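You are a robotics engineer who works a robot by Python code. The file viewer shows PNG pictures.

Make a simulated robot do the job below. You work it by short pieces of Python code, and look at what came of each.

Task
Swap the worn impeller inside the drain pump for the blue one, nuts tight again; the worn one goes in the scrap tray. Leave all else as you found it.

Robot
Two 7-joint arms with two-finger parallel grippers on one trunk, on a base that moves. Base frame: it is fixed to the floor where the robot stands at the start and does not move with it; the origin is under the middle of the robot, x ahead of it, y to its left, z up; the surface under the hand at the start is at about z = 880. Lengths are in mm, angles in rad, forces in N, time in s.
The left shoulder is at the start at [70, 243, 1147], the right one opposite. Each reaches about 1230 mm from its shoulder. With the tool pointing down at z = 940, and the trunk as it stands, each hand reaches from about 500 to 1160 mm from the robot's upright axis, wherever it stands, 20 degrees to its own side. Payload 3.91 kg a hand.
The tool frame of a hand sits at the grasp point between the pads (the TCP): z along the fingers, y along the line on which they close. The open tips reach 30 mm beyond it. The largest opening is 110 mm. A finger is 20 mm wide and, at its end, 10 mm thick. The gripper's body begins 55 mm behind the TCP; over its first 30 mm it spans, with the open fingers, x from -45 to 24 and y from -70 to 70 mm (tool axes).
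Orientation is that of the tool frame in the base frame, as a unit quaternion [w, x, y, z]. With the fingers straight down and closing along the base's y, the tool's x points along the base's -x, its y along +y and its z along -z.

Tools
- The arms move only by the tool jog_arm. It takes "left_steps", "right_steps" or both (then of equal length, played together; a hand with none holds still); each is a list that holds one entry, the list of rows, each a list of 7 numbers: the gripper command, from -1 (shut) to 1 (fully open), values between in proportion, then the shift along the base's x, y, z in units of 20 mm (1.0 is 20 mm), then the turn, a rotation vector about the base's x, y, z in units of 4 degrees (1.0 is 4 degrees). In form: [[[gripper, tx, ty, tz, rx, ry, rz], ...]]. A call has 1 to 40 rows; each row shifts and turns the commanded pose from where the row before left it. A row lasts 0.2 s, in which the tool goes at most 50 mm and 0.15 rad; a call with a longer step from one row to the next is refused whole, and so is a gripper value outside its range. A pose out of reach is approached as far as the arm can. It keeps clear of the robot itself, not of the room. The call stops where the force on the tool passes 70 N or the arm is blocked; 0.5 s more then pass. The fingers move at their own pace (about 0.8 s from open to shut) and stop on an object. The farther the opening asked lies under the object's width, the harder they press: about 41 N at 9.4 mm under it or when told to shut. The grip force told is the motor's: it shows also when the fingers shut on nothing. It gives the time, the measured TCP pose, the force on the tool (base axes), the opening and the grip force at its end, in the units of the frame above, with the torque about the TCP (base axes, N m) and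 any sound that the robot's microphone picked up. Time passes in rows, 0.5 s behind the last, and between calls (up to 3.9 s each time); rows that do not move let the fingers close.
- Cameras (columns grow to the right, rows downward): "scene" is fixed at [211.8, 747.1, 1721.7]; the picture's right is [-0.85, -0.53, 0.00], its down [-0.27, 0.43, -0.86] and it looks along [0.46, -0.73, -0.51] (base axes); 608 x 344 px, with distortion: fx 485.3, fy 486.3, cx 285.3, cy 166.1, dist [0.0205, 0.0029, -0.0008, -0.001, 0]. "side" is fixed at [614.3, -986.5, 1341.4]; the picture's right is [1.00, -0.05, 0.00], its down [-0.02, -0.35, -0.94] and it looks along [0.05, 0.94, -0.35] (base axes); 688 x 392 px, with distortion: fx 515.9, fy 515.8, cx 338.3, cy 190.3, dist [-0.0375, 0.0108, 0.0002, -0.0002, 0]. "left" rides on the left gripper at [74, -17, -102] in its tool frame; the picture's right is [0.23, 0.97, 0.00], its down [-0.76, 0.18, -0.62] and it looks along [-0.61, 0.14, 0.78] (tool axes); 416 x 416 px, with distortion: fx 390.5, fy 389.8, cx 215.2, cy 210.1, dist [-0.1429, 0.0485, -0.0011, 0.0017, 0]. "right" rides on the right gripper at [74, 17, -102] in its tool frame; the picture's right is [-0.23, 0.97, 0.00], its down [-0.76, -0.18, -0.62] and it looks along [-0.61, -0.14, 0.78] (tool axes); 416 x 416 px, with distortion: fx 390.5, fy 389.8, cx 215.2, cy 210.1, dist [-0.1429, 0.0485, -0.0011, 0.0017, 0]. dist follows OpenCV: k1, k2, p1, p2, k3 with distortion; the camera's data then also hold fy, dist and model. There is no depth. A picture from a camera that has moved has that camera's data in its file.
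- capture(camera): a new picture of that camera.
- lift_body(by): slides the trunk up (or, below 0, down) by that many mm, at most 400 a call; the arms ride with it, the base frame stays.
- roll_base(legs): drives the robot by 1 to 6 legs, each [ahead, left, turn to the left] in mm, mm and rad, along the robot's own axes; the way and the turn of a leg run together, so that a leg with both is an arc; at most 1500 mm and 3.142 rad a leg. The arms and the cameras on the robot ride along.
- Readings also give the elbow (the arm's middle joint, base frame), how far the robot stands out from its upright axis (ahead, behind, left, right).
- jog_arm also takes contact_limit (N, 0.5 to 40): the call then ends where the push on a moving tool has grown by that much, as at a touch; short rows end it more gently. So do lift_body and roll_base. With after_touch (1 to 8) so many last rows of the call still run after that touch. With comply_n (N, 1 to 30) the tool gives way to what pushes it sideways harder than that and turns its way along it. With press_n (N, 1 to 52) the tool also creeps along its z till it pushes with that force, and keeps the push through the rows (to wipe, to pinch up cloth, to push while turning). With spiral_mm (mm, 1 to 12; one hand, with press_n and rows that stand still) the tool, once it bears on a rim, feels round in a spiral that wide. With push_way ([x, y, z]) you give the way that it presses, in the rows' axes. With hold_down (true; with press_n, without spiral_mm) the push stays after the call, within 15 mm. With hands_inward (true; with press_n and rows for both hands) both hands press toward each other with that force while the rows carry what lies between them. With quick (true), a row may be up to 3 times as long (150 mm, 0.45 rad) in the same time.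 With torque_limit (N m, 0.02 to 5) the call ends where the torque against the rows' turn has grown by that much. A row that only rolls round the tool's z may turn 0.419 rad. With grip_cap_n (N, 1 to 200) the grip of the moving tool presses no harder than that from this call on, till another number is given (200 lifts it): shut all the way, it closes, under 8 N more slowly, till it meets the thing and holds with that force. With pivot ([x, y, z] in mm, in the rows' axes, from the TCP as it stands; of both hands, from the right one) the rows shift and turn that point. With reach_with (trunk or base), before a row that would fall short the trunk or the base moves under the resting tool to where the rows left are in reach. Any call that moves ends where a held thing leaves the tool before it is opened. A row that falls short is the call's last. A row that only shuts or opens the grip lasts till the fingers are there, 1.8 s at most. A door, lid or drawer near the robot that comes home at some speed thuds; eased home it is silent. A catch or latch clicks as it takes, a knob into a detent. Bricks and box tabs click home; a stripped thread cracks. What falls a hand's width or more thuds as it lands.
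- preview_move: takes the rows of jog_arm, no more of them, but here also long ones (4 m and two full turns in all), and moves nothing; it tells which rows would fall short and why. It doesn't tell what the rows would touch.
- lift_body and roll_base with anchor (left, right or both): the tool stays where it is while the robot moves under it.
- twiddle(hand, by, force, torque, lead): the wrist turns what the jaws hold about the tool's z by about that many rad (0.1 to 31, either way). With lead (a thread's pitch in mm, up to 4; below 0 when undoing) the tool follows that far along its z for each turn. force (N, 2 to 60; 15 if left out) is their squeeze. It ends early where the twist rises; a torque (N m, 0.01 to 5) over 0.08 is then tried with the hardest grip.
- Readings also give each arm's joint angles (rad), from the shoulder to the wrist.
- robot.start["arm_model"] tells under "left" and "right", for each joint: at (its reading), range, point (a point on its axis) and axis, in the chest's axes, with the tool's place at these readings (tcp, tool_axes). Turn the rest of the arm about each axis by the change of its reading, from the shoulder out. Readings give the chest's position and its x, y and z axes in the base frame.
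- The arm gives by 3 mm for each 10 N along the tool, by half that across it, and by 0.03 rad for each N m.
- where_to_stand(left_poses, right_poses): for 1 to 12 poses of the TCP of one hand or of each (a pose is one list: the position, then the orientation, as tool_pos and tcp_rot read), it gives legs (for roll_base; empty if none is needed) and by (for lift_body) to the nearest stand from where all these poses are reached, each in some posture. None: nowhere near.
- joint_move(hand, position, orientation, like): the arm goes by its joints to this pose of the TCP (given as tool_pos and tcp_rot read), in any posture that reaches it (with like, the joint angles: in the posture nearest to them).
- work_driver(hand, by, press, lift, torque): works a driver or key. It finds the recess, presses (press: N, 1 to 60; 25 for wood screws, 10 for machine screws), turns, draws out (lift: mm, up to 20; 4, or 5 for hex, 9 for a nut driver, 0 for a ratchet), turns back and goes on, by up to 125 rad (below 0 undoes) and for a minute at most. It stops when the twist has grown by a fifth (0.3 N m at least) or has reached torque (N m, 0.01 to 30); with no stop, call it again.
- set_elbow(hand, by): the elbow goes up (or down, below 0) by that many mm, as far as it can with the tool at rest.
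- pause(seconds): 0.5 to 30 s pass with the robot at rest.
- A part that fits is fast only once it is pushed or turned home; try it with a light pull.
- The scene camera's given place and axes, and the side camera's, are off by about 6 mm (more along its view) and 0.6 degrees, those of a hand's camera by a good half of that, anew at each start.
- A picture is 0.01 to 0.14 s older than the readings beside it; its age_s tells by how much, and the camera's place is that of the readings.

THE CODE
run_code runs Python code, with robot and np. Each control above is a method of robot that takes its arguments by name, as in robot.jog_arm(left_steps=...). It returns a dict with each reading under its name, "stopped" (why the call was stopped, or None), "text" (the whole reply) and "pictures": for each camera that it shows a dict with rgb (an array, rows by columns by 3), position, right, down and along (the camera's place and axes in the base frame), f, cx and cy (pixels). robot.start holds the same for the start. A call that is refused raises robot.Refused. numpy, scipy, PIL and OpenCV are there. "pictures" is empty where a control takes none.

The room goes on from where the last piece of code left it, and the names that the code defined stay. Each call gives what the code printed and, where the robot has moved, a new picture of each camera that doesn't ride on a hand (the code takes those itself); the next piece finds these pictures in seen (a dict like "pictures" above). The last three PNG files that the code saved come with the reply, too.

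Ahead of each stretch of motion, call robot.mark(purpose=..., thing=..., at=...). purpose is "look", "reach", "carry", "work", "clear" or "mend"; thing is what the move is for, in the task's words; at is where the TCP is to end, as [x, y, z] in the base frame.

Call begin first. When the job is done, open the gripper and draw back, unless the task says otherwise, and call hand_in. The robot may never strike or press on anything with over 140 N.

Request:
begin()

```text
The code runs in /workdir/runs/start0.
time_s: 0.0
left_tool_pos: [904.9, -10.3, 1225.4]
left_tcp_rot: [-0.001, 0.0, 1.0, 0.001]
left_force: [0.1, 0.7, -0.6]
left_moment: [-0.01, -0.01, 0.05]
left_gripper_width: 110.3
left_finger_force: 0.1
left_joint angles: [1.698, 0.257, -1.213, 1.192, 1.538, -1.972, 0.949]
left_elbow: [595.9, 347.6, 1230.6]
right_tool_pos: [562.7, -479.7, 1144.1]
right_tcp_rot: [0.0, 0.0, 1.0, 0.0]
right_force: [0.4, 0.0, 0.4]
right_moment: [-0.01, -0.01, 0.01]
right_gripper_width: 109.9
right_finger_force: 0.0
right_joint angles: [-0.065, 2.004, 0.225, 2.131, -1.133, 1.461, -2.541]
right_elbow: [124.1, -729.4, 1380.0]
trunk travel left (down, up): [-592.0, 348.0]
robot x, y, heading: [-1.2, -0.8, 0.0]
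stands out: [970.0, 270.0, 439.0, 834.0]
chest position: [10.0, -3.0, 1144.7]
chest axes: [[1.0, 0.0, -0.0089], [0.0, 1.0, 0.0036], [0.0089, -0.0036, 1.0]]
at 0 s; pictures: scene, side
```

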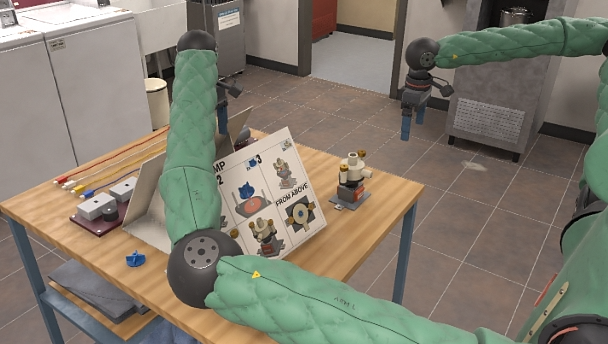

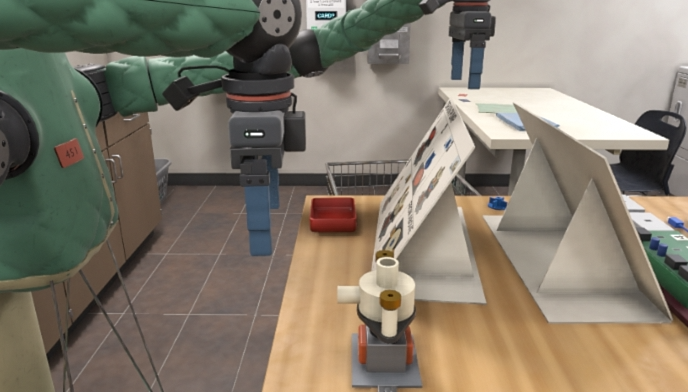

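```python
from PIL import Image
import cv2, os
print(robot.start.keys())
P={}
for c in ['scene','side','left','right']:
    r=robot.capture(camera=c)
    P[c]=r['pictures'][c]
    print(c,{k:v for k,v in P[c].items() if k!='rgb'})
def save(p,name,s=2,box=None):
    im=p['rgb'] if isinstance(p,dict) else p
    if box: im=im[box[1]:box[3],box[0]:box[2]]
    im=cv2.resize(np.asarray(im).astype(np.uint8),None,fx=s,fy=s,interpolation=cv2.INTER_CUBIC)
    Image.fromarray(im).save(name)
save(P['scene'],'scene.png',3)
save(P['left'],'l.png',2);save(P['right'],'r.png',2)
print(robot.start['arm_model'])
```

```text
dict_keys(['stopped', 'text', 'time_s', 'left_tool_pos', 'left_tcp_rot', 'left_force', 'left_moment', 'left_gripper_width', 'left_finger_force', 'left_joint angles', 'left_elbow', 'right_tool_pos', 'right_tcp_rot', 'right_force', 'right_moment', 'right_gripper_width', 'right_finger_force', 'right_joint angles', 'right_elbow', 'trunk travel left (down, up)', 'robot x, y, heading', 'stands out', 'chest position', 'chest axes', 'pictures', 'arm_model'])
scene {'position': array([ 211.8,  747.1, 1721.7]), 'right': array([-0.8454, -0.5342,  0.    ]), 'down': array([-0.2729,  0.4319, -0.8596]), 'along': array([ 0.4592, -0.7267, -0.5109]), 'f': 485.3, 'cx': 285.3, 'cy': 166.1, 'fy': 486.3, 'dist': array([ 0.0205,  0.0029, -0.0008, -0.001 ,  0.    ]), 'model': 'radial', 'age_s': 0.046}
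side {'position': array([ 614.3, -986.5, 1341.4]), 'right': array([ 0.9986, -0.052 ,  0.    ]), 'down': array([-0.018 , -0.3463, -0.9379]), 'along': array([ 0.0488,  0.9367, -0.3468]), 'f': 515.9, 'cx': 338.3, 'cy': 190.3, 'fy': 515.8, 'dist': array([-0.0375,  0.0108,  0.0002, -0.0002,  0.    ]), 'model': 'radial', 'age_s': 0.044}
left {'position': array([ 830.7,  -28.3, 1326. ]), 'right': array([-2.274e-01,  9.738e-01,  9.000e-04]), 'down': array([0.7626, 0.1776, 0.622 ]), 'along': array([ 0.6056,  0.1421, -0.783 ]), 'f': 390.5, 'cx': 215.2, 'cy': 210.1, 'fy': 389.8, 'dist': array([-0.1429,  0.0485, -0.0011,  0.0017,  0.    ]), 'model': 'radial', 'age_s': 0.054}
right {'position': array([ 489.5, -464.1, 1247.1]), 'right': array([0.2274, 0.9738, 0.0017]), 'down': array([ 0.7614, -0.1789,  0.6231]), 'along': array([ 0.607 , -0.1404, -0.7822]), 'f': 390.5, 'cx': 215.2, 'cy': 210.1, 'fy': 389.8, 'dist': array([-0.1429,  0.0485, -0.0011,  0.0017,  0.    ]), 'model': 'radial', 'age_s': 0.025}
{'left': {'at': [1.69803, 0.25656, -1.21318, 1.19154, 1.53694, -1.97152, 0.95016], 'range': [[-1.15192, 2.96706], [-0.40143, 2.56563], [-2.56563, 2.56563], [0.03491, 2.51327], [-2.86234, 2.86234], [-2.00713, 2.00713], [-3.00197, 3.00197]], 'point': [[59.8, 160.0, 0.7], [59.8, 246.6, 0.4], [215.3, 287.8, 21.5], [585.1, 350.5, 85.0], [700.1, 252.5, 148.7], [879.8, -0.9, 285.7], [880.8, -1.2, 230.7]], 'axis': [[0.0, -1.0, 0.0036], [-0.1356, 0.0036, 0.9908], [-0.9583, -0.2542, -0.1303], [0.215, -0.3419, -0.9148], [-0.5294, 0.7463, -0.4034], [-0.8129, -0.5823, -0.0105], [-0.017, 0.0056, 0.9998]], 'slides': [False, False, False, False, False, False, False], 'tcp': [883.0, -1.9, 95.7], 'tool_axes': [[-0.9999, -0.001, -0.017], [-0.0009, 1.0, -0.0056], [0.017, -0.0056, -0.9998]]}, 'right': {'at':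 [-0.06493, 2.00364, 0.2248, 2.1314, -1.13289, 1.46032, -2.54102], 'range': [[-1.15192, 2.96706], [-0.40143, 2.56563], [-2.56563, 2.56563], [0.03491, 2.51327], [-2.86234, 2.86234], [-2.00713, 2.00713], [-3.00197, 3.00197]], 'point': [[59.8, -151.8, 1.8], [59.8, -238.4, 2.1], [63.6, -385.4, 70.6], [109.1, -725.0, 235.8], [260.4, -662.0, 236.1], [539.3, -471.3, 202.2], [540.2, -471.7, 147.2]], 'axis': [[0.0, -1.0, 0.0036], [-0.9984, 0.0002, 0.056], [0.0235, -0.9063, 0.422], [-0.173, 0.4121, 0.8946], [0.8214, 0.5615, -0.0998], [-0.5655, 0.8246, -0.0151], [0.0172, -0.0065, -0.9998]], 'slides': [False, False, False, False, False, False, False], 'tcp': [542.5, -472.6, 12.2], 'tool_axes': [[-0.9999, -0.0007, -0.0172], [-0.0005, 1.0, -0.0066], [0.0172, -0.0065, -0.9998]]}}
at 0 s; pictures: scene.png, l.png, r.png
```

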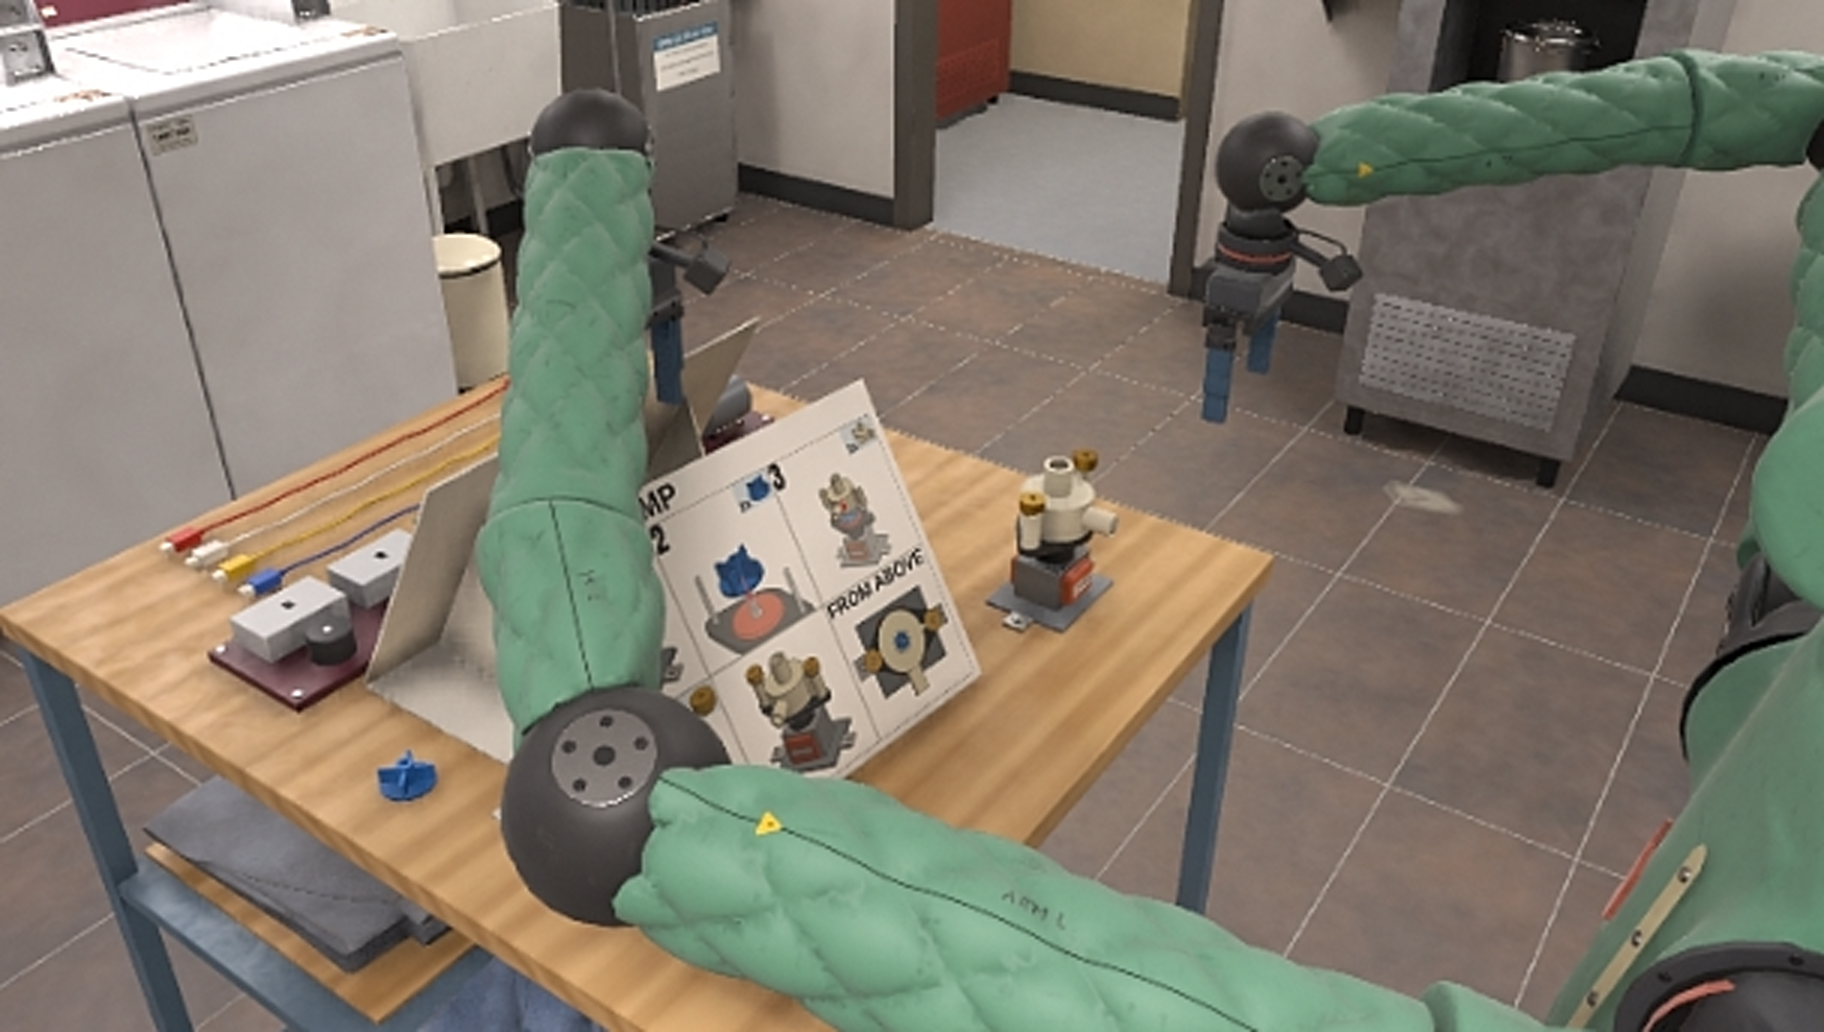

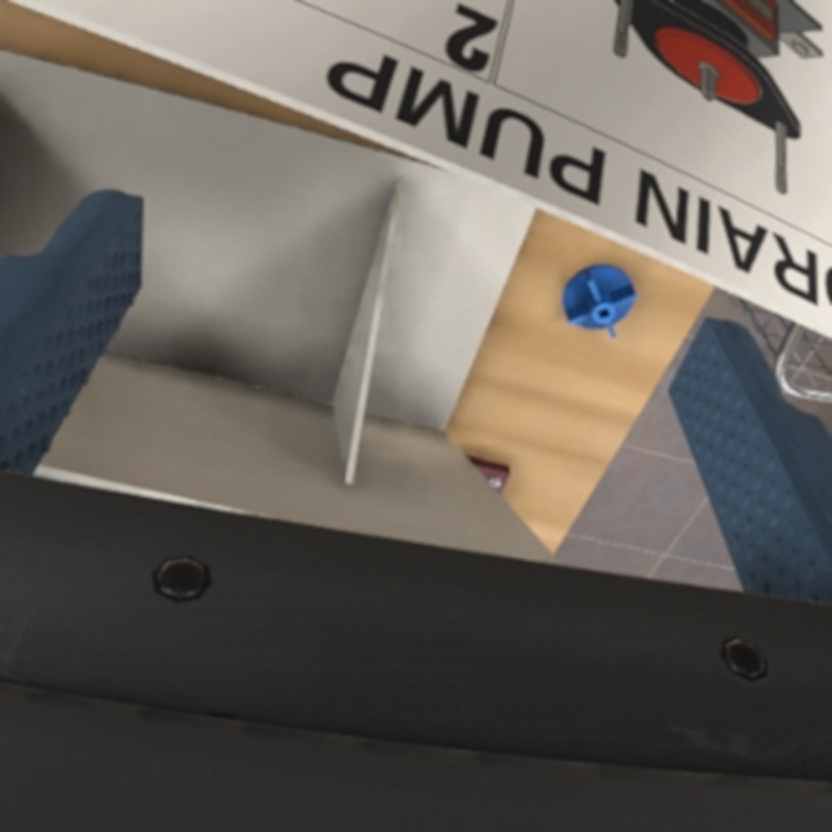

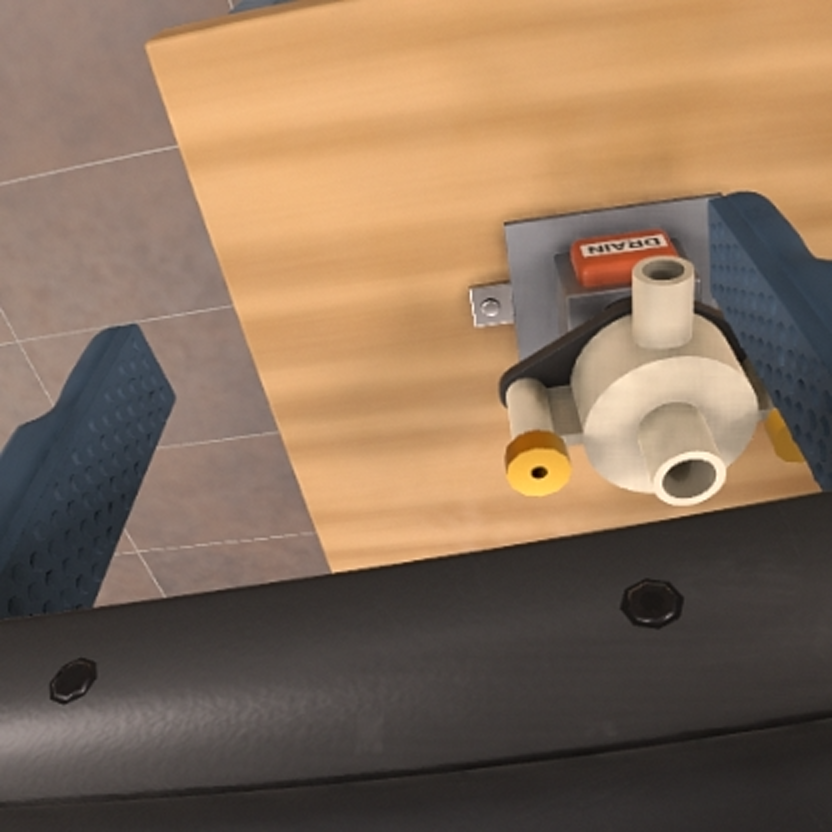

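```python
save(P['scene'],'a.png',7,(200,115,390,275))
save(P['side'],'b.png',7,(300,180,460,392))
save(P['side'],'c.png',3)
```

```text
at 0 s; pictures: a.png, b.png
```

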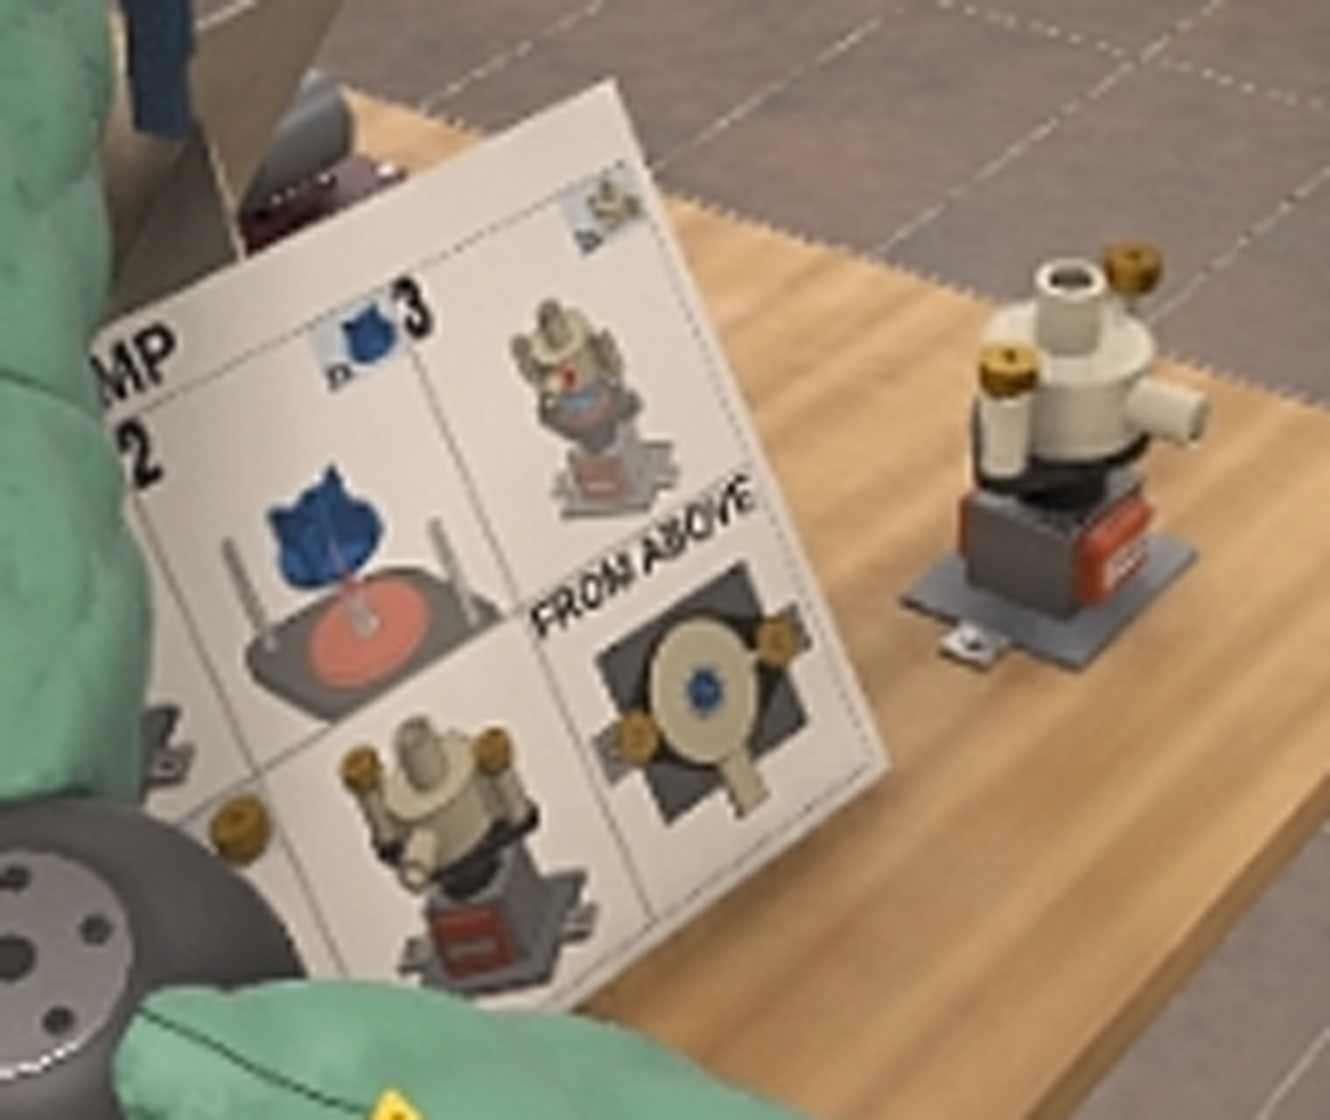

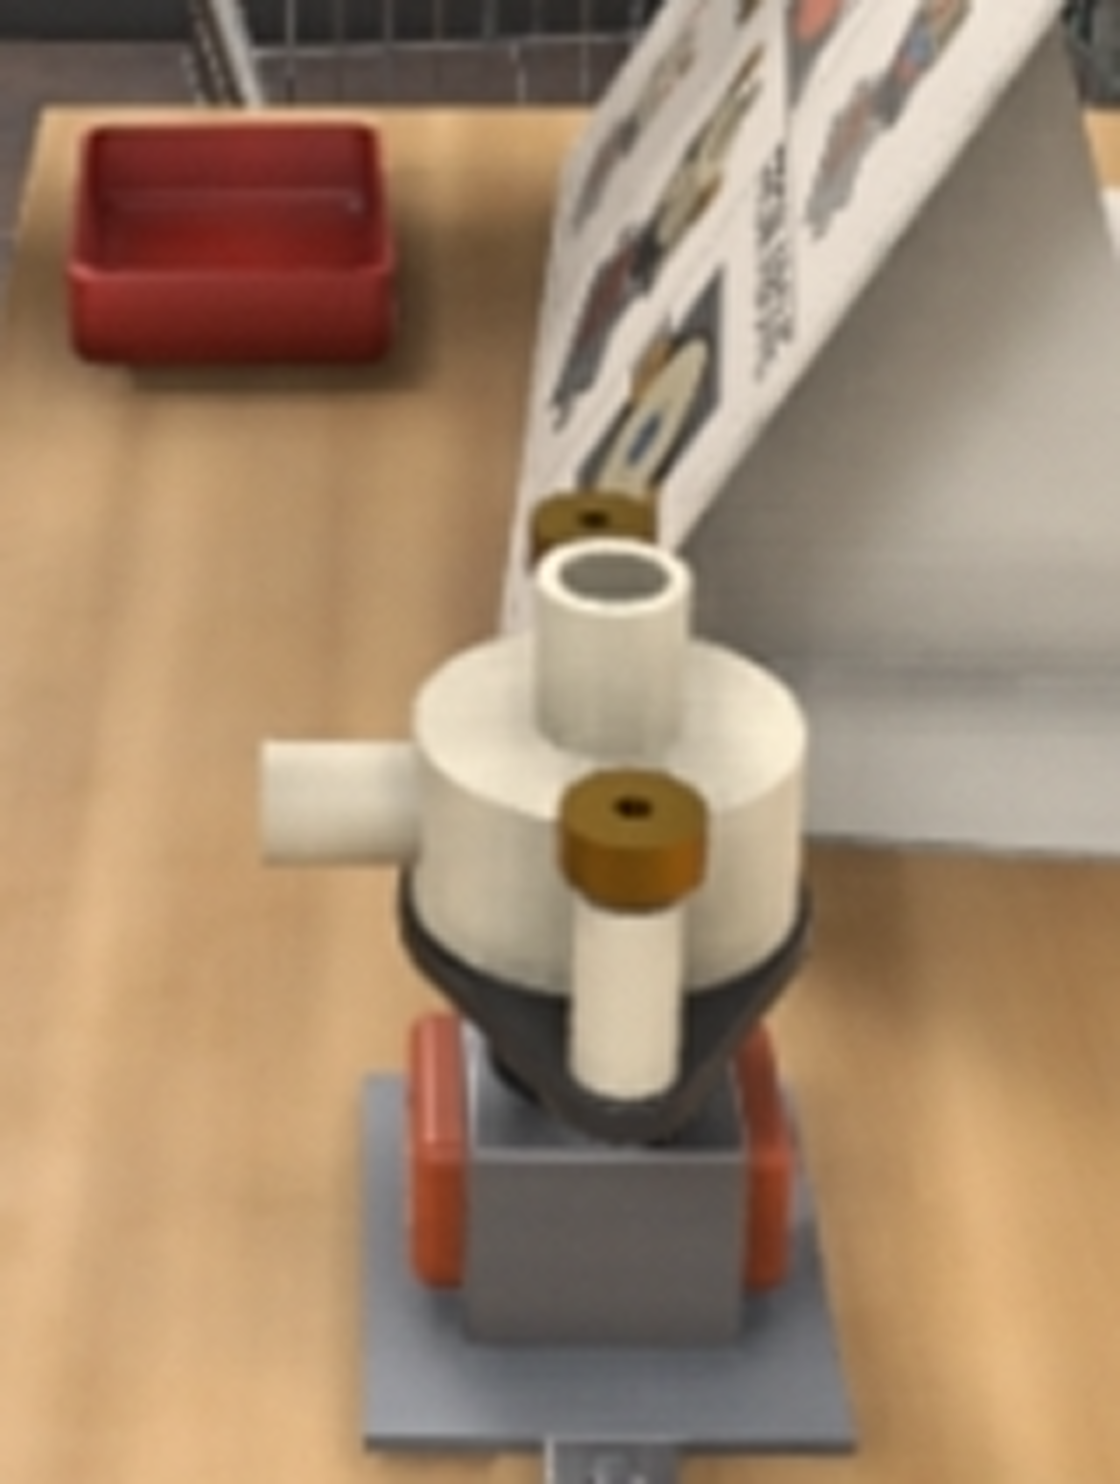

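```python
from scipy.spatial.transform import Rotation as Rot
np.set_printoptions(precision=2,suppress=True,linewidth=150)
def K(p): return np.array([[p['f'],0,p['cx']],[0,p.get('fy',p['f']),p['cy']],[0,0,1.]])
def Rm(p):
    R=np.array([p['right'],p['down'],p['along']],float).T
    u,s,vt=np.linalg.svd(R); return u@vt
def ray(p,uv):
    x=cv2.undistortPointsIter(np.array([[uv]],float),K(p),np.array(p['dist'],float),None,None,(3,50,1e-9))[0,0]
    d=Rm(p)@np.array([x[0],x[1],1]); return np.array(p['position'],float),d/np.linalg.norm(d)
def proj(p,X):
    X=np.atleast_2d(np.array(X,float)); Xc=(X-p['position'])@Rm(p)
    uv,_=cv2.projectPoints(Xc,np.zeros(3),np.zeros(3),K(p),np.array(p['dist'],float)); 
    return uv[:,0].squeeze()
def onz(p,uv,z):
    o,d=ray(p,uv); return o+d*(z-o[2])/d[2]
def tri(*obs):
    A=np.zeros((3,3));b=np.zeros(3);rs=[]
    for p,uv in obs:
        o,d=ray(p,uv);M=np.eye(3)-np.outer(d,d);A+=M;b+=M@o;rs.append((o,M))
    X=np.linalg.solve(A,b)
    return X,np.array([np.linalg.norm(M@(X-o)) for o,M in rs])
def px(u,v,s,box=(0,0)): return ((u+.5)/s-.5+box[0],(v+.5)/s-.5+box[1])
A=lambda u,v:(P['scene'],px(u,v,7,(200,115)))
B=lambda u,v:(P['side'],px(u,v,7,(300,180)))
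R_=lambda u,v:(P['right'],px(u,v,2))
L_=lambda u,v:(P['left'],px(u,v,2))
S3=lambda u,v:(P['scene'],px(u,v,3))
print('nutR',tri(A(1133,257),B(632,806),R_(539,472)),tri(B(632,806),R_(539,472)))
print('nutL',tri(A(1008,358),B(593,518)))
print('inlet',tri(A(1069,275),B(614,576),R_(689,478)),tri(B(614,576),R_(689,478)))
print('plate corner -x,-y',tri(A(1196,551),B(364,1437),R_(505,224)))
print('blue',tri(S3(406,760),L_(603,313)), onz(*S3(406,782),880), onz(*L_(598,297),880),onz(P['side'],(497,205),880))
for uv in [(70,275),(395,275),(380,128),(85,128)]: print('tray top',onz(*B(*uv),915))
for uv in [(80,360),(388,360)]: print('tray bot',onz(*B(*uv),880))
print('table corner',tri(S3(1272,556),R_(147,44)))
print('table',onz(*B(42,107),880),onz(*R_(147,44),880),onz(*R_(330,572),880))
print('board corner low',onz(*A(888,765),880),'top',tri(A(611,78),(P['side'],(475,147))))
save(P['right'],'a.png',5,(220,80,416,270))
save(P['left'],'b.png',10,(265,115,335,185))
save(P['side'],'c.png',4,(360,70,688,340))
```

```text
nutR (array([ 703.96, -465.5 , 1013.21]), array([4.46, 3.25, 4.53])) (array([ 701.49, -469.37, 1019.02]), array([0.08, 0.08]))
nutL (array([ 710.26, -353.39, 1012.27]), array([0.69, 0.69]))
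inlet (array([ 708.62, -409.65, 1027.54]), array([3.03, 2.91, 3.33])) (array([ 705.89, -413.59, 1032.16]), array([0.06, 0.06]))
plate corner -x,-y (array([ 659.5 , -460.7 ,  877.84]), array([3.29, 3.29, 4.12]))
blue (array([1055.36,  138.97,  888.71]), array([1.05, 1.05])) [1041.43  152.42  880.  ] [1050.3   135.38  880.  ] [1054.73  138.27  880.  ]
tray top [605.93  -2.22 915.  ]
tray top [702.05  -7.22 915.  ]
tray top [707.31 113.45 915.  ]
tray top [610.82 118.47 915.  ]
tray bot [608.28  13.55 880.  ]
tray bot [701.69   8.7  880.  ]
table corner (array([ 537.37, -610.97,  864.35]), array([1.65, 1.65]))
table [595.16 230.97 880.  ] [ 533.86 -605.28  880.  ] [ 893.35 -632.22  880.  ]
board corner low [ 699.41 -242.44  880.  ] top (array([ 850.65, -269.84, 1138.34]), array([1.98, 1.98]))
at 0 s; pictures: a.png, b.png, c.png
```

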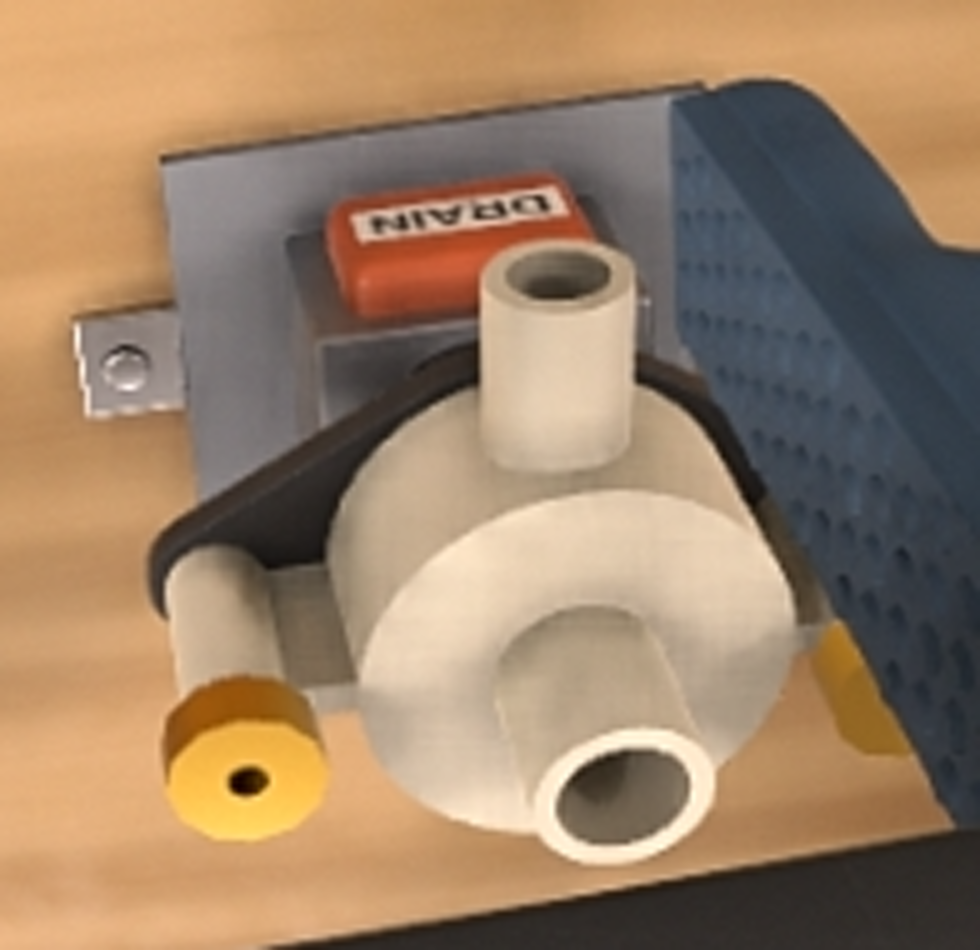

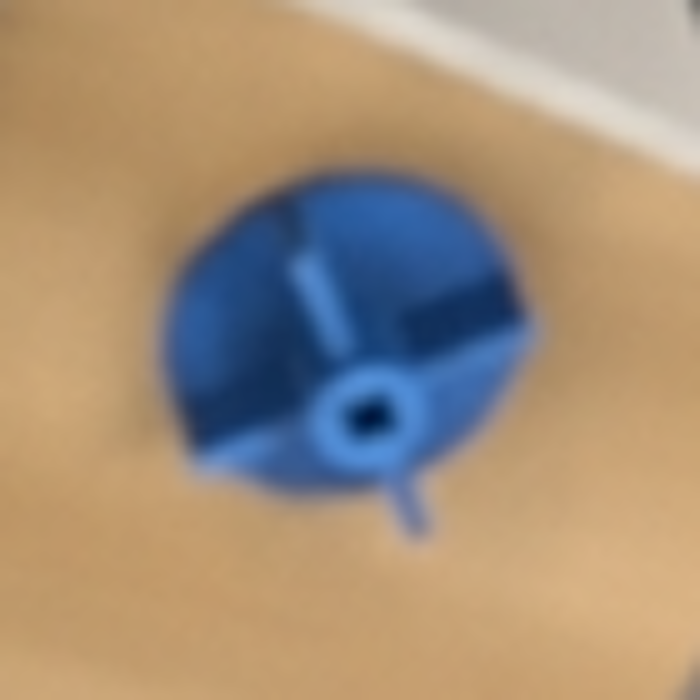

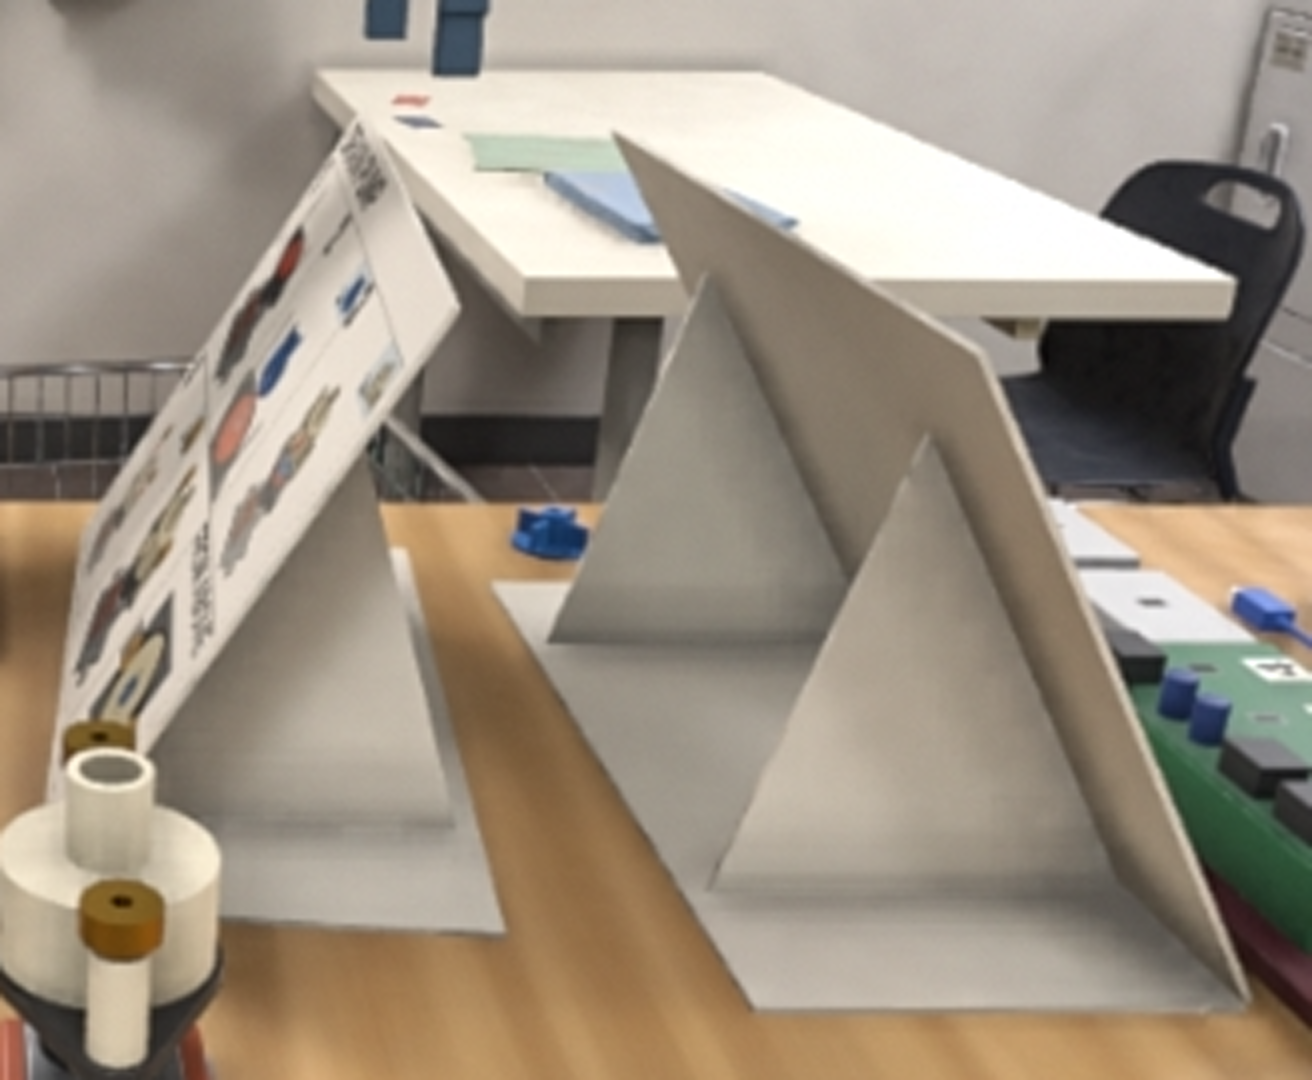

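```python
C4=lambda u,v:(P['side'],px(u,v,4,(360,70)))
for n,uv,z in [('b1 top L',(357,120),1138),('b1 top R',(460,305),1138),('b2 top L',(614,133),1138),('b2 top R',(980,350),1138),('b1 foot R',(503,932),880),('b1 foot L',(405,548),880),('b2 foot L',(493,583),880),('b2 foot R',(752,1008),880),('b2 foot R far',(1248,1003),880)]:
    print(n,onz(*C4(*uv),z))
print('b2 topL',tri(C4(614,133),S3(427,489),L_(554,553)))
print('b2 foot far L',tri(S3(366,683),L_(446,431)))
def q2R(q): return Rot.from_quat([q[1],q[2],q[3],q[0]])
def R2q(R):
    q=R.as_quat(); return [float(q[3]),float(q[0]),float(q[1]),float(q[2])]
R0=q2R([0,0,1,0])
def yawR(deg): return Rot.from_euler('z',deg,degrees=True)*R0
S=robot.start
for h in ['left','right']:
    R=q2R(S[h+'_tcp_rot']);t=np.array(S[h+'_tool_pos'])
    p=P[h]
    print(h,R.inv().apply(p['position']-t),'\n',np.round(R.as_matrix().T@Rm(p),4).tolist())
    im=cv2.resize(p['rgb'],None,fx=3,fy=3,interpolation=cv2.INTER_CUBIC)
    for sy in (-1,1):
        for sx in (-1,1):
            for z in (30,20,10,0,-10):
                uv=proj(p,t+R.apply([10*sx,55*sy,z]))
                cv2.circle(im,tuple(int(round(a)) for a in (uv+.5)*3-.5),2,(255,0,0),-1)
    Image.fromarray(im[200:1000]).save(h+'.png')
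print(S['left_tcp_rot'],S['right_tcp_rot'])
for yw in (0,-45,-90,-135):
    print(yw,robot.where_to_stand(left_poses=[[705,-410,1000]+R2q(yawR(yw))],right_poses=[[880,-570,1080]+R2q(yawR(-90))])['text'])
print(robot.where_to_stand(left_poses=[[1052,138,925]+R2q(yawR(0))])['text'])
r=robot.preview_move(right_steps=[[[0,7,0.6,-2.5,0,0,-22.5]]]);print(r)
```

```text
b1 top L [ 913.33  119.79 1138.  ]
b1 top R [ 855.43 -257.21 1138.  ]
b2 top L [1041.04   77.76 1138.  ]
b2 top R [1020.41 -323.17 1138.  ]
b1 foot R [ 890.92 -279.32  880.  ]
b1 foot L [964.8  132.69 880.  ]
b2 foot L [1000.63   77.56  880.  ]
b2 foot R [ 969.87 -337.42  880.  ]
b2 foot R far [1164.5  -346.94  880.  ]
b2 topL (array([1039.66,   73.41, 1132.15]), array([6.57, 5.04, 8.13]))
b2 foot far L (array([1190.05,   67.63,  868.97]), array([0.99, 0.99]))
left [  74.4   -17.8  -100.49] 
 [[0.2274, -0.7614, -0.6071], [0.9738, 0.1788, 0.1405], [0.0015, -0.6232, 0.7821]]
right [  73.2   15.6 -103. ] 
 [[-0.2274, -0.7614, -0.607], [0.9738, -0.1789, -0.1404], [-0.0017, -0.6231, 0.7822]]
[-0.001, 0.0, 1.0, 0.001] [0.0, 0.0, 1.0, 0.0]
0 legs: [[75.0, -75.0, 0.0]]
by: 0.0
-45 legs: [[75.0, -75.0, 0.0]]
by: 0.0
-90 legs: [[75.0, -75.0, 0.0]]
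by: 0.0
-135 legs: [[75.0, -75.0, 0.0]]
by: 0.0
legs: [[150.0, -75.0, 0.0]]
by: 0.0
{'stopped': None, 'text': 'every row is in reach', 'every row is in reach': '', 'pictures': {}}
at 0 s; pictures: scene, side, left.png, right.png
```

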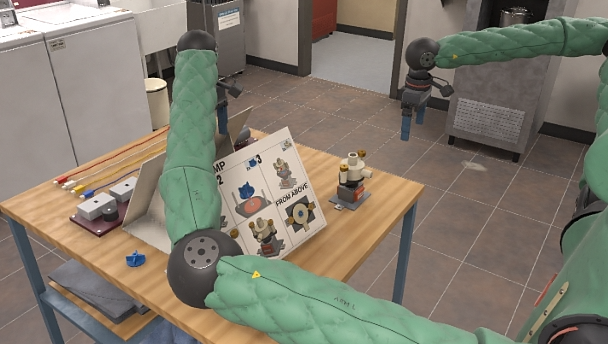

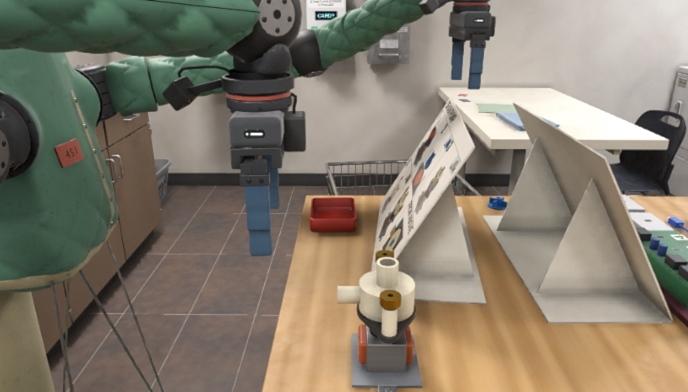

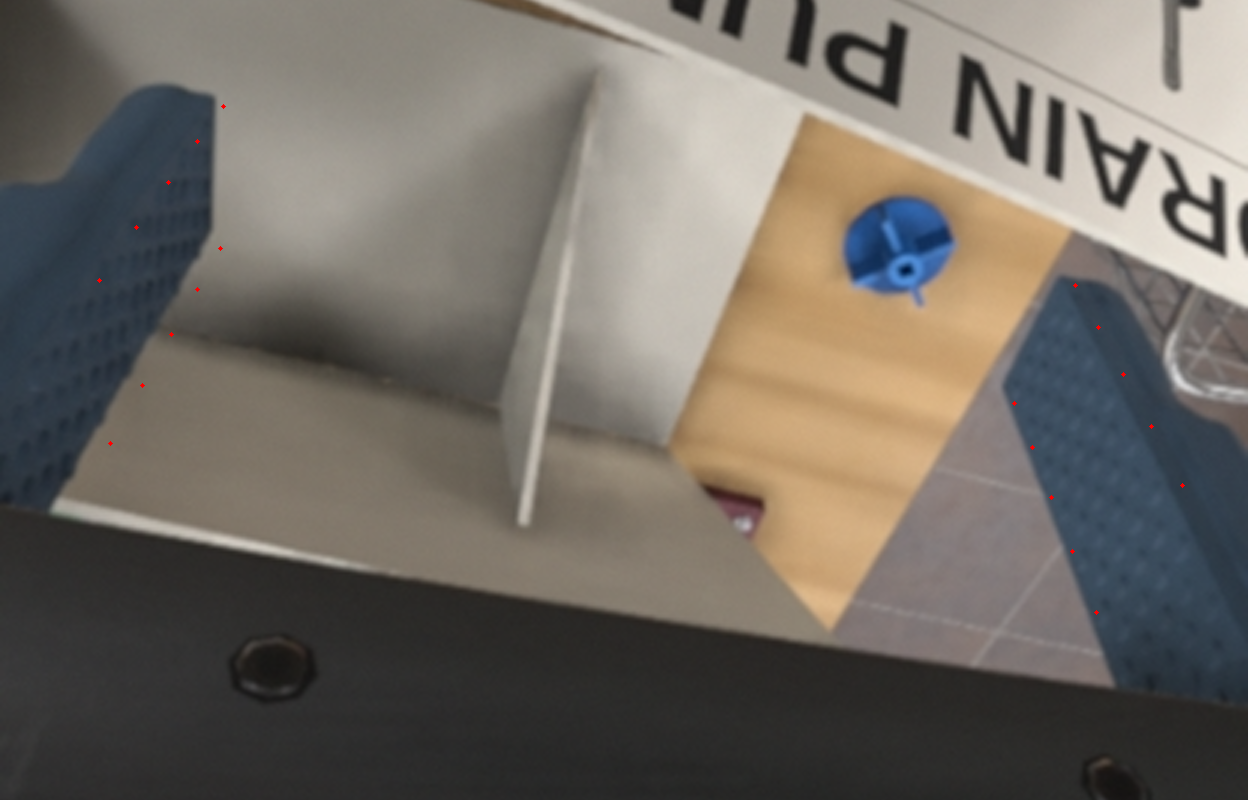

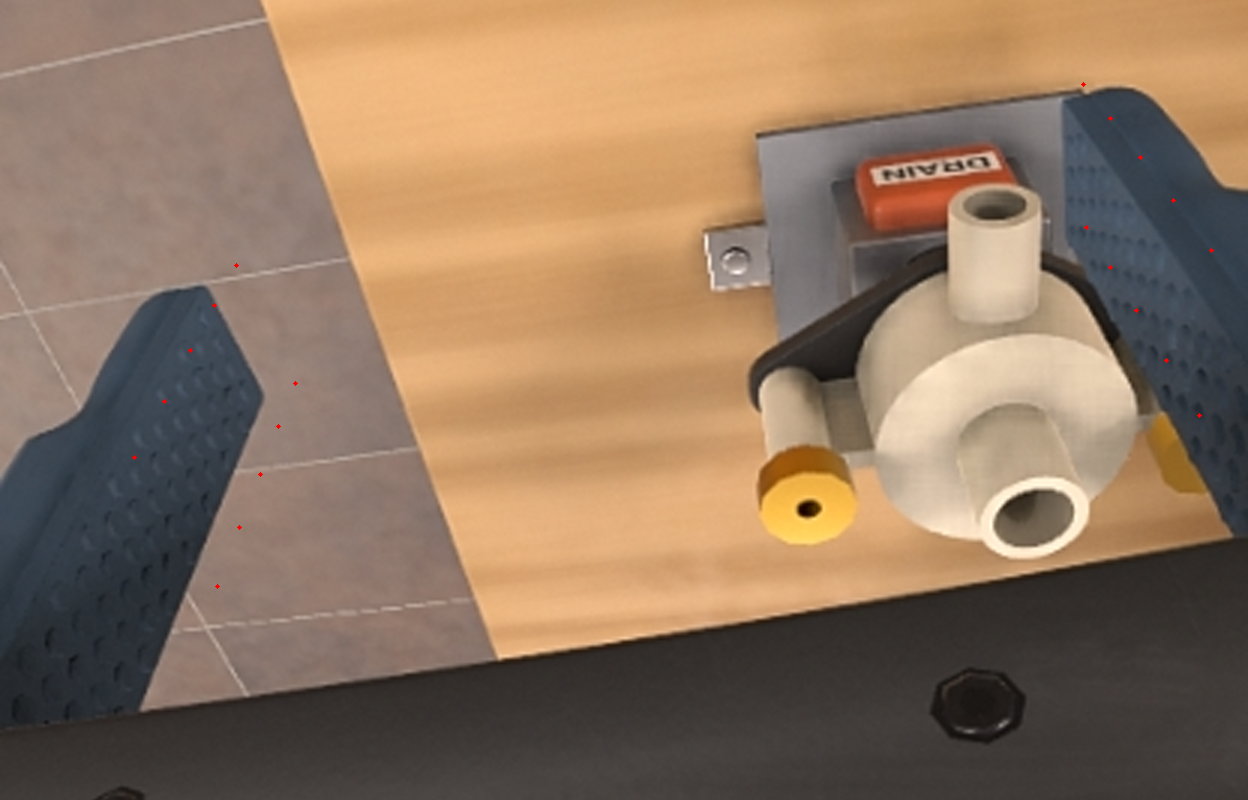

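```python
from scipy.optimize import least_squares
AM=S['arm_model']
def fk(h,q,st=None,shift=(0,0,0)):
    st=st or S
    m=AM[h];R=np.eye(3);t=np.zeros(3);pts=[]
    for i in range(7):
        a=np.array(m['axis'][i]);a=a/np.linalg.norm(a);p=np.array(m['point'][i])
        pts.append(R@p+t)
        Ri=Rot.from_rotvec(a*(q[i]-m['at'][i])).as_matrix()
        t=R@(p-Ri@p)+t;R=R@Ri
    pts.append(R@np.array(m['tcp'])+t)
    Rt=R@np.array(m['tool_axes']).T
    Rc=np.array(st['chest axes']).T;c=np.array(st['chest position'])+shift
    return np.array(pts)@Rc.T+c,Rc@Rt
for h in('left','right'):
    pts,R=fk(h,S[h+'_joint angles']);print(pts,R)
def ik(h,pos,R,q0,st=None,shift=(0,0,0)):
    lo,hi=np.array(AM[h]['range']).T
    def f(q):
        p,Rq=fk(h,q,st,shift)
        return np.r_[p[-1]-pos,300*Rot.from_matrix(Rq@R.as_matrix().T).as_rotvec(),0.5*(q-q0)]
    s=least_squares(f,np.clip(q0,lo+.03,hi-.03),bounds=(lo+.02,hi-.02))
    return s.x,np.linalg.norm(s.fun[:6])
def rows_to(p0,R0_,p1,R1,g=0):
    return [g]+list((np.array(p1)-p0)/20)+list(np.degrees((R1*R0_.inv()).as_rotvec())/4)
def prev(h,wps,st=None):
    st=st or S
    p=np.array(st[h+'_tool_pos']);R=q2R(st[h+'_tcp_rot']);rows=[]
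    for p1,R1 in wps:
        rows.append([float(x) for x in rows_to(p,R,p1,R1)]);p=np.array(p1,float);R=R1
    return robot.preview_move(**{h+'_steps':[rows]})['text']
q0=np.array(S['left_joint angles'])
for yw in (0,-45,-90):
    print(yw,ik('left',[705,-410,1000],yawR(yw),q0), prev('left',[([705,-410,1150],yawR(yw)),([705,-410,1000],yawR(yw))]))
    q,e=ik('left',[1052,138,925],yawR(yw),q0);print(q,e,fk('left',q)[0][3],prev('left',[([1052,138,1200],yawR(yw)),([1052,138,925],yawR(yw))]))
    print('R',ik('right',[705,-468,1040],yawR(yw),np.array(S['right_joint angles'])))
```

```text
[[  69.81  157.   1145.44]
 [  69.8   243.6  1145.46]
 [ 225.47  284.79 1165.31]
 [ 595.81  347.43 1225.74]
 [ 711.37  249.21 1288.1 ]
 [ 892.26   -4.67 1422.65]
 [ 892.72   -4.79 1367.64]
 [ 893.6    -5.04 1232.62]] [[-1.    0.    0.01]
 [ 0.    1.   -0.  ]
 [-0.01 -0.   -1.  ]]
[[  69.82 -154.81 1145.42]
 [  69.82 -241.41 1145.41]
 [  74.24 -388.63 1213.4 ]
 [ 121.22 -728.76 1377.1 ]
 [ 272.54 -665.8  1376.3 ]
 [ 551.2  -475.06 1340.63]
 [ 551.6  -475.3  1285.62]
 [ 552.67 -475.82 1150.59]] [[-1.   -0.    0.01]
 [-0.    1.   -0.  ]
 [-0.01 -0.   -1.  ]]
0 (array([ 1.49, -0.26, -1.37,  1.15,  1.4 , -1.74,  1.39]), np.float64(0.000512134072346161)) every row is in reach
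[ 1.46  0.26 -1.36  0.79  1.37 -1.63  0.51] 0.0010885992897915018 [ 598.99  349.96 1094.8 ] every row is in reach
R (array([-0.58,  2.21,  0.39,  1.87, -1.11,  1.17, -2.63]), np.float64(0.0006529017898971695))
-45 (array([ 1.51, -0.26, -1.39,  1.15,  1.43, -1.72,  0.61]), np.float64(0.000566691938308043)) every row is in reach
[ 1.47  0.27 -1.38  0.79  1.39 -1.62 -0.27] 0.002017695780506241 [ 599.18  350.8  1098.7 ] every row is in reach
R (array([-0.54,  2.28,  0.3 ,  1.87, -1.04,  1.1 , -1.89]), np.float64(0.000883667261474501))
-90 (array([ 1.52, -0.26, -1.41,  1.15,  1.45, -1.71, -0.17]), np.float64(0.0013243739259775076)) every row is in reach
[ 1.48  0.27 -1.4   0.79  1.41 -1.61 -1.06] 0.0029911593208029517 [ 599.31  351.48 1101.86] every row is in reach
R (array([-0.49,  2.42,  0.15,  1.87, -0.89,  0.98, -1.2 ]), np.float64(0.0016279461038710766))
at 0 s; pictures: scene, side
```

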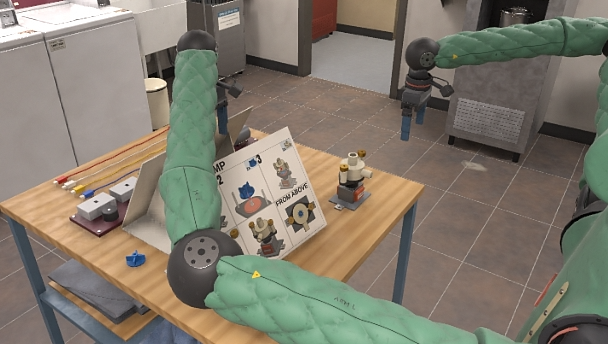

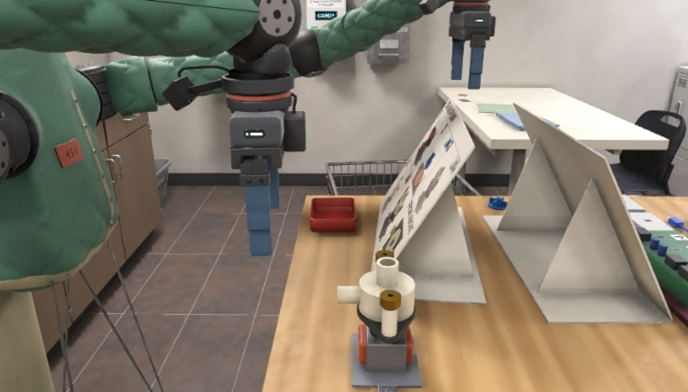

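```python
from scipy.spatial.transform import Slerp
from scipy.ndimage import gaussian_filter1d
ST=dict(S); GR={'left':110.,'right':110.}
def upd(r,h=None,show=True):
    global ST
    ST={**ST,**{k:v for k,v in r.items() if k!='pictures'}}
    if show:
        for hh in ([h] if h else ['left','right']):
            R=q2R(ST[hh+'_tcp_rot']); e=(R*R0.inv()).as_euler('zyx',degrees=True)
            print(hh,np.array(ST[hh+'_tool_pos']),'yaw,ry,rx',e,'F',ST[hh+'_force'],'M',ST[hh+'_moment'],'w',ST[hh+'_gripper_width'],'g',ST[hh+'_finger_force'],'\n   q',ST[hh+'_joint angles'],'elb',ST[hh+'_elbow'])
        known=('left_','right_','time_s','trunk','robot x','stands out','chest')
        ex=[l for l in r['text'].split('\n') if not l.startswith(known) or 'mean' in l]
        print('   t',ST['time_s'],'stopped',r['stopped'],ex)
    return r
def pose(h): return np.array(ST[h+'_tool_pos'],float),q2R(ST[h+'_tcp_rot'])
def plan(h,wps,v=35,w=0.12,rnd=15,start=None):
    """wps: (pos,R,width); smooth path with rounded corners; returns rows"""
    p,R=start or pose(h);g=GR[h]
    Ps=[p];Rs=[R];Gs=[g]
    for a in wps:
        Ps.append(np.array(a[0],float));Rs.append(a[1] if len(a)>1 and a[1] is not None else Rs[-1]);Gs.append(a[2] if len(a)>2 and a[2] is not None else Gs[-1])
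    d=[max(np.linalg.norm(Ps[i+1]-Ps[i])/v,(Rs[i+1]*Rs[i].inv()).magnitude()/w,1e-3) for i in range(len(wps))]
    s=np.r_[0,np.cumsum(d)];T=s[-1];N=2000;u=np.linspace(0,T,N)
    Pu=np.array([np.interp(u,s,np.array(Ps)[:,k]) for k in range(3)]).T
    Q=Slerp(s,Rot.concatenate(Rs))(np.clip(u,0,T)).as_quat()
    for i in range(1,N):
        if Q[i]@Q[i-1]<0:Q[i]*=-1
    X=np.c_[Pu,Q]
    if len(wps)>1 and rnd>0:
        sg=rnd/v/T*N; Xp=np.r_[2*X[0]-X[:0:-1],X,2*X[-1]-X[-2::-1]]
        X=gaussian_filter1d(Xp,sg,axis=0)[N-1:2*N-1]
    n=max(int(np.ceil(T))+2,3)
    while True:
        k=np.arange(n);vel=np.minimum(1,np.minimum((k+.6)/3,(n-k-.4)/3.5))
        if vel.sum()>=T:break
        n+=1
    uu=np.r_[0,np.cumsum(vel)]/vel.sum()*T
    Y=np.array([np.interp(uu,u,X[:,k]) for k in range(7)]).T;G=np.interp(uu,s,Gs)
    RR=Rot.from_quat(Y[:,3:])
    rows=[[float(x) for x in rows_to(Y[i,:3],RR[i],Y[i+1,:3],RR[i+1],np.clip(G[i+1]/55-1,-1,1))] for i in range(n)]
    return rows,Gs[-1],Y
def go(h,wps,v=35,w=0.12,rnd=15,tail=0,start=None,**kw):
    rows,g,_=plan(h,wps,v,w,rnd,start)
    rows+= [[rows[-1][0],0,0,0,0,0,0]]*tail
    assert len(rows)<=40,len(rows)
    r=robot.jog_arm(**{h+'_steps':[rows]},**kw);GR[h]=g
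    return upd(r,h)
PICS=[]
def cap(c,name=None,s=3,box=None):
    r=robot.capture(camera=c);p=dict(r['pictures'][c])
    if c in('left','right'):
        src=r if c+'_tool_pos' in r else ST
        p['tp']=np.array(src[c+'_tool_pos'],float);p['tR']=q2R(src[c+'_tcp_rot']);p['w']=src[c+'_gripper_width']
    p['cam']=c;PICS.append(p)
    if name: save(p,name,s,box)
    print('pic',len(PICS)-1,c,p['position']);return p
for c in P:
    P[c]['cam']=c
    if c in('left','right'): P[c]['tp']=np.array(S[c+'_tool_pos'],float);P[c]['tR']=q2R(S[c+'_tcp_rot']);P[c]['w']=110
    PICS.append(P[c])
robot.mark(purpose='reach',thing='near nut of the drain pump',at=[702,-468,1036])
r=go('right',[([702,-468,1085],yawR(-92),45)],w=0.14)
print(r['pictures'].keys())
p=cap('right','r.png',3)
print(robot.capture(camera='right')['text'])
```

```text
right [ 700.7 -469.2 1087.8] yaw,ry,rx [-91.78   0.41  -0.07] F [-0.1, 0.6, 0.6] M [0.02, 0.0, -0.02] w 45.5 g 0.0 
   q [-0.417, 2.334, 0.232, 1.885, -0.955, 1.129, -1.112] elb [256.6, -629.7, 1479.8]
   t 4.1 stopped None ["right joints allow a turn about the tool's z of: [4.189, -1.92]"]
dict_keys([])
pic 4 right [ 721.2 -394.4 1191.1]
taken
at 4 s; pictures: scene, side, r.png
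```

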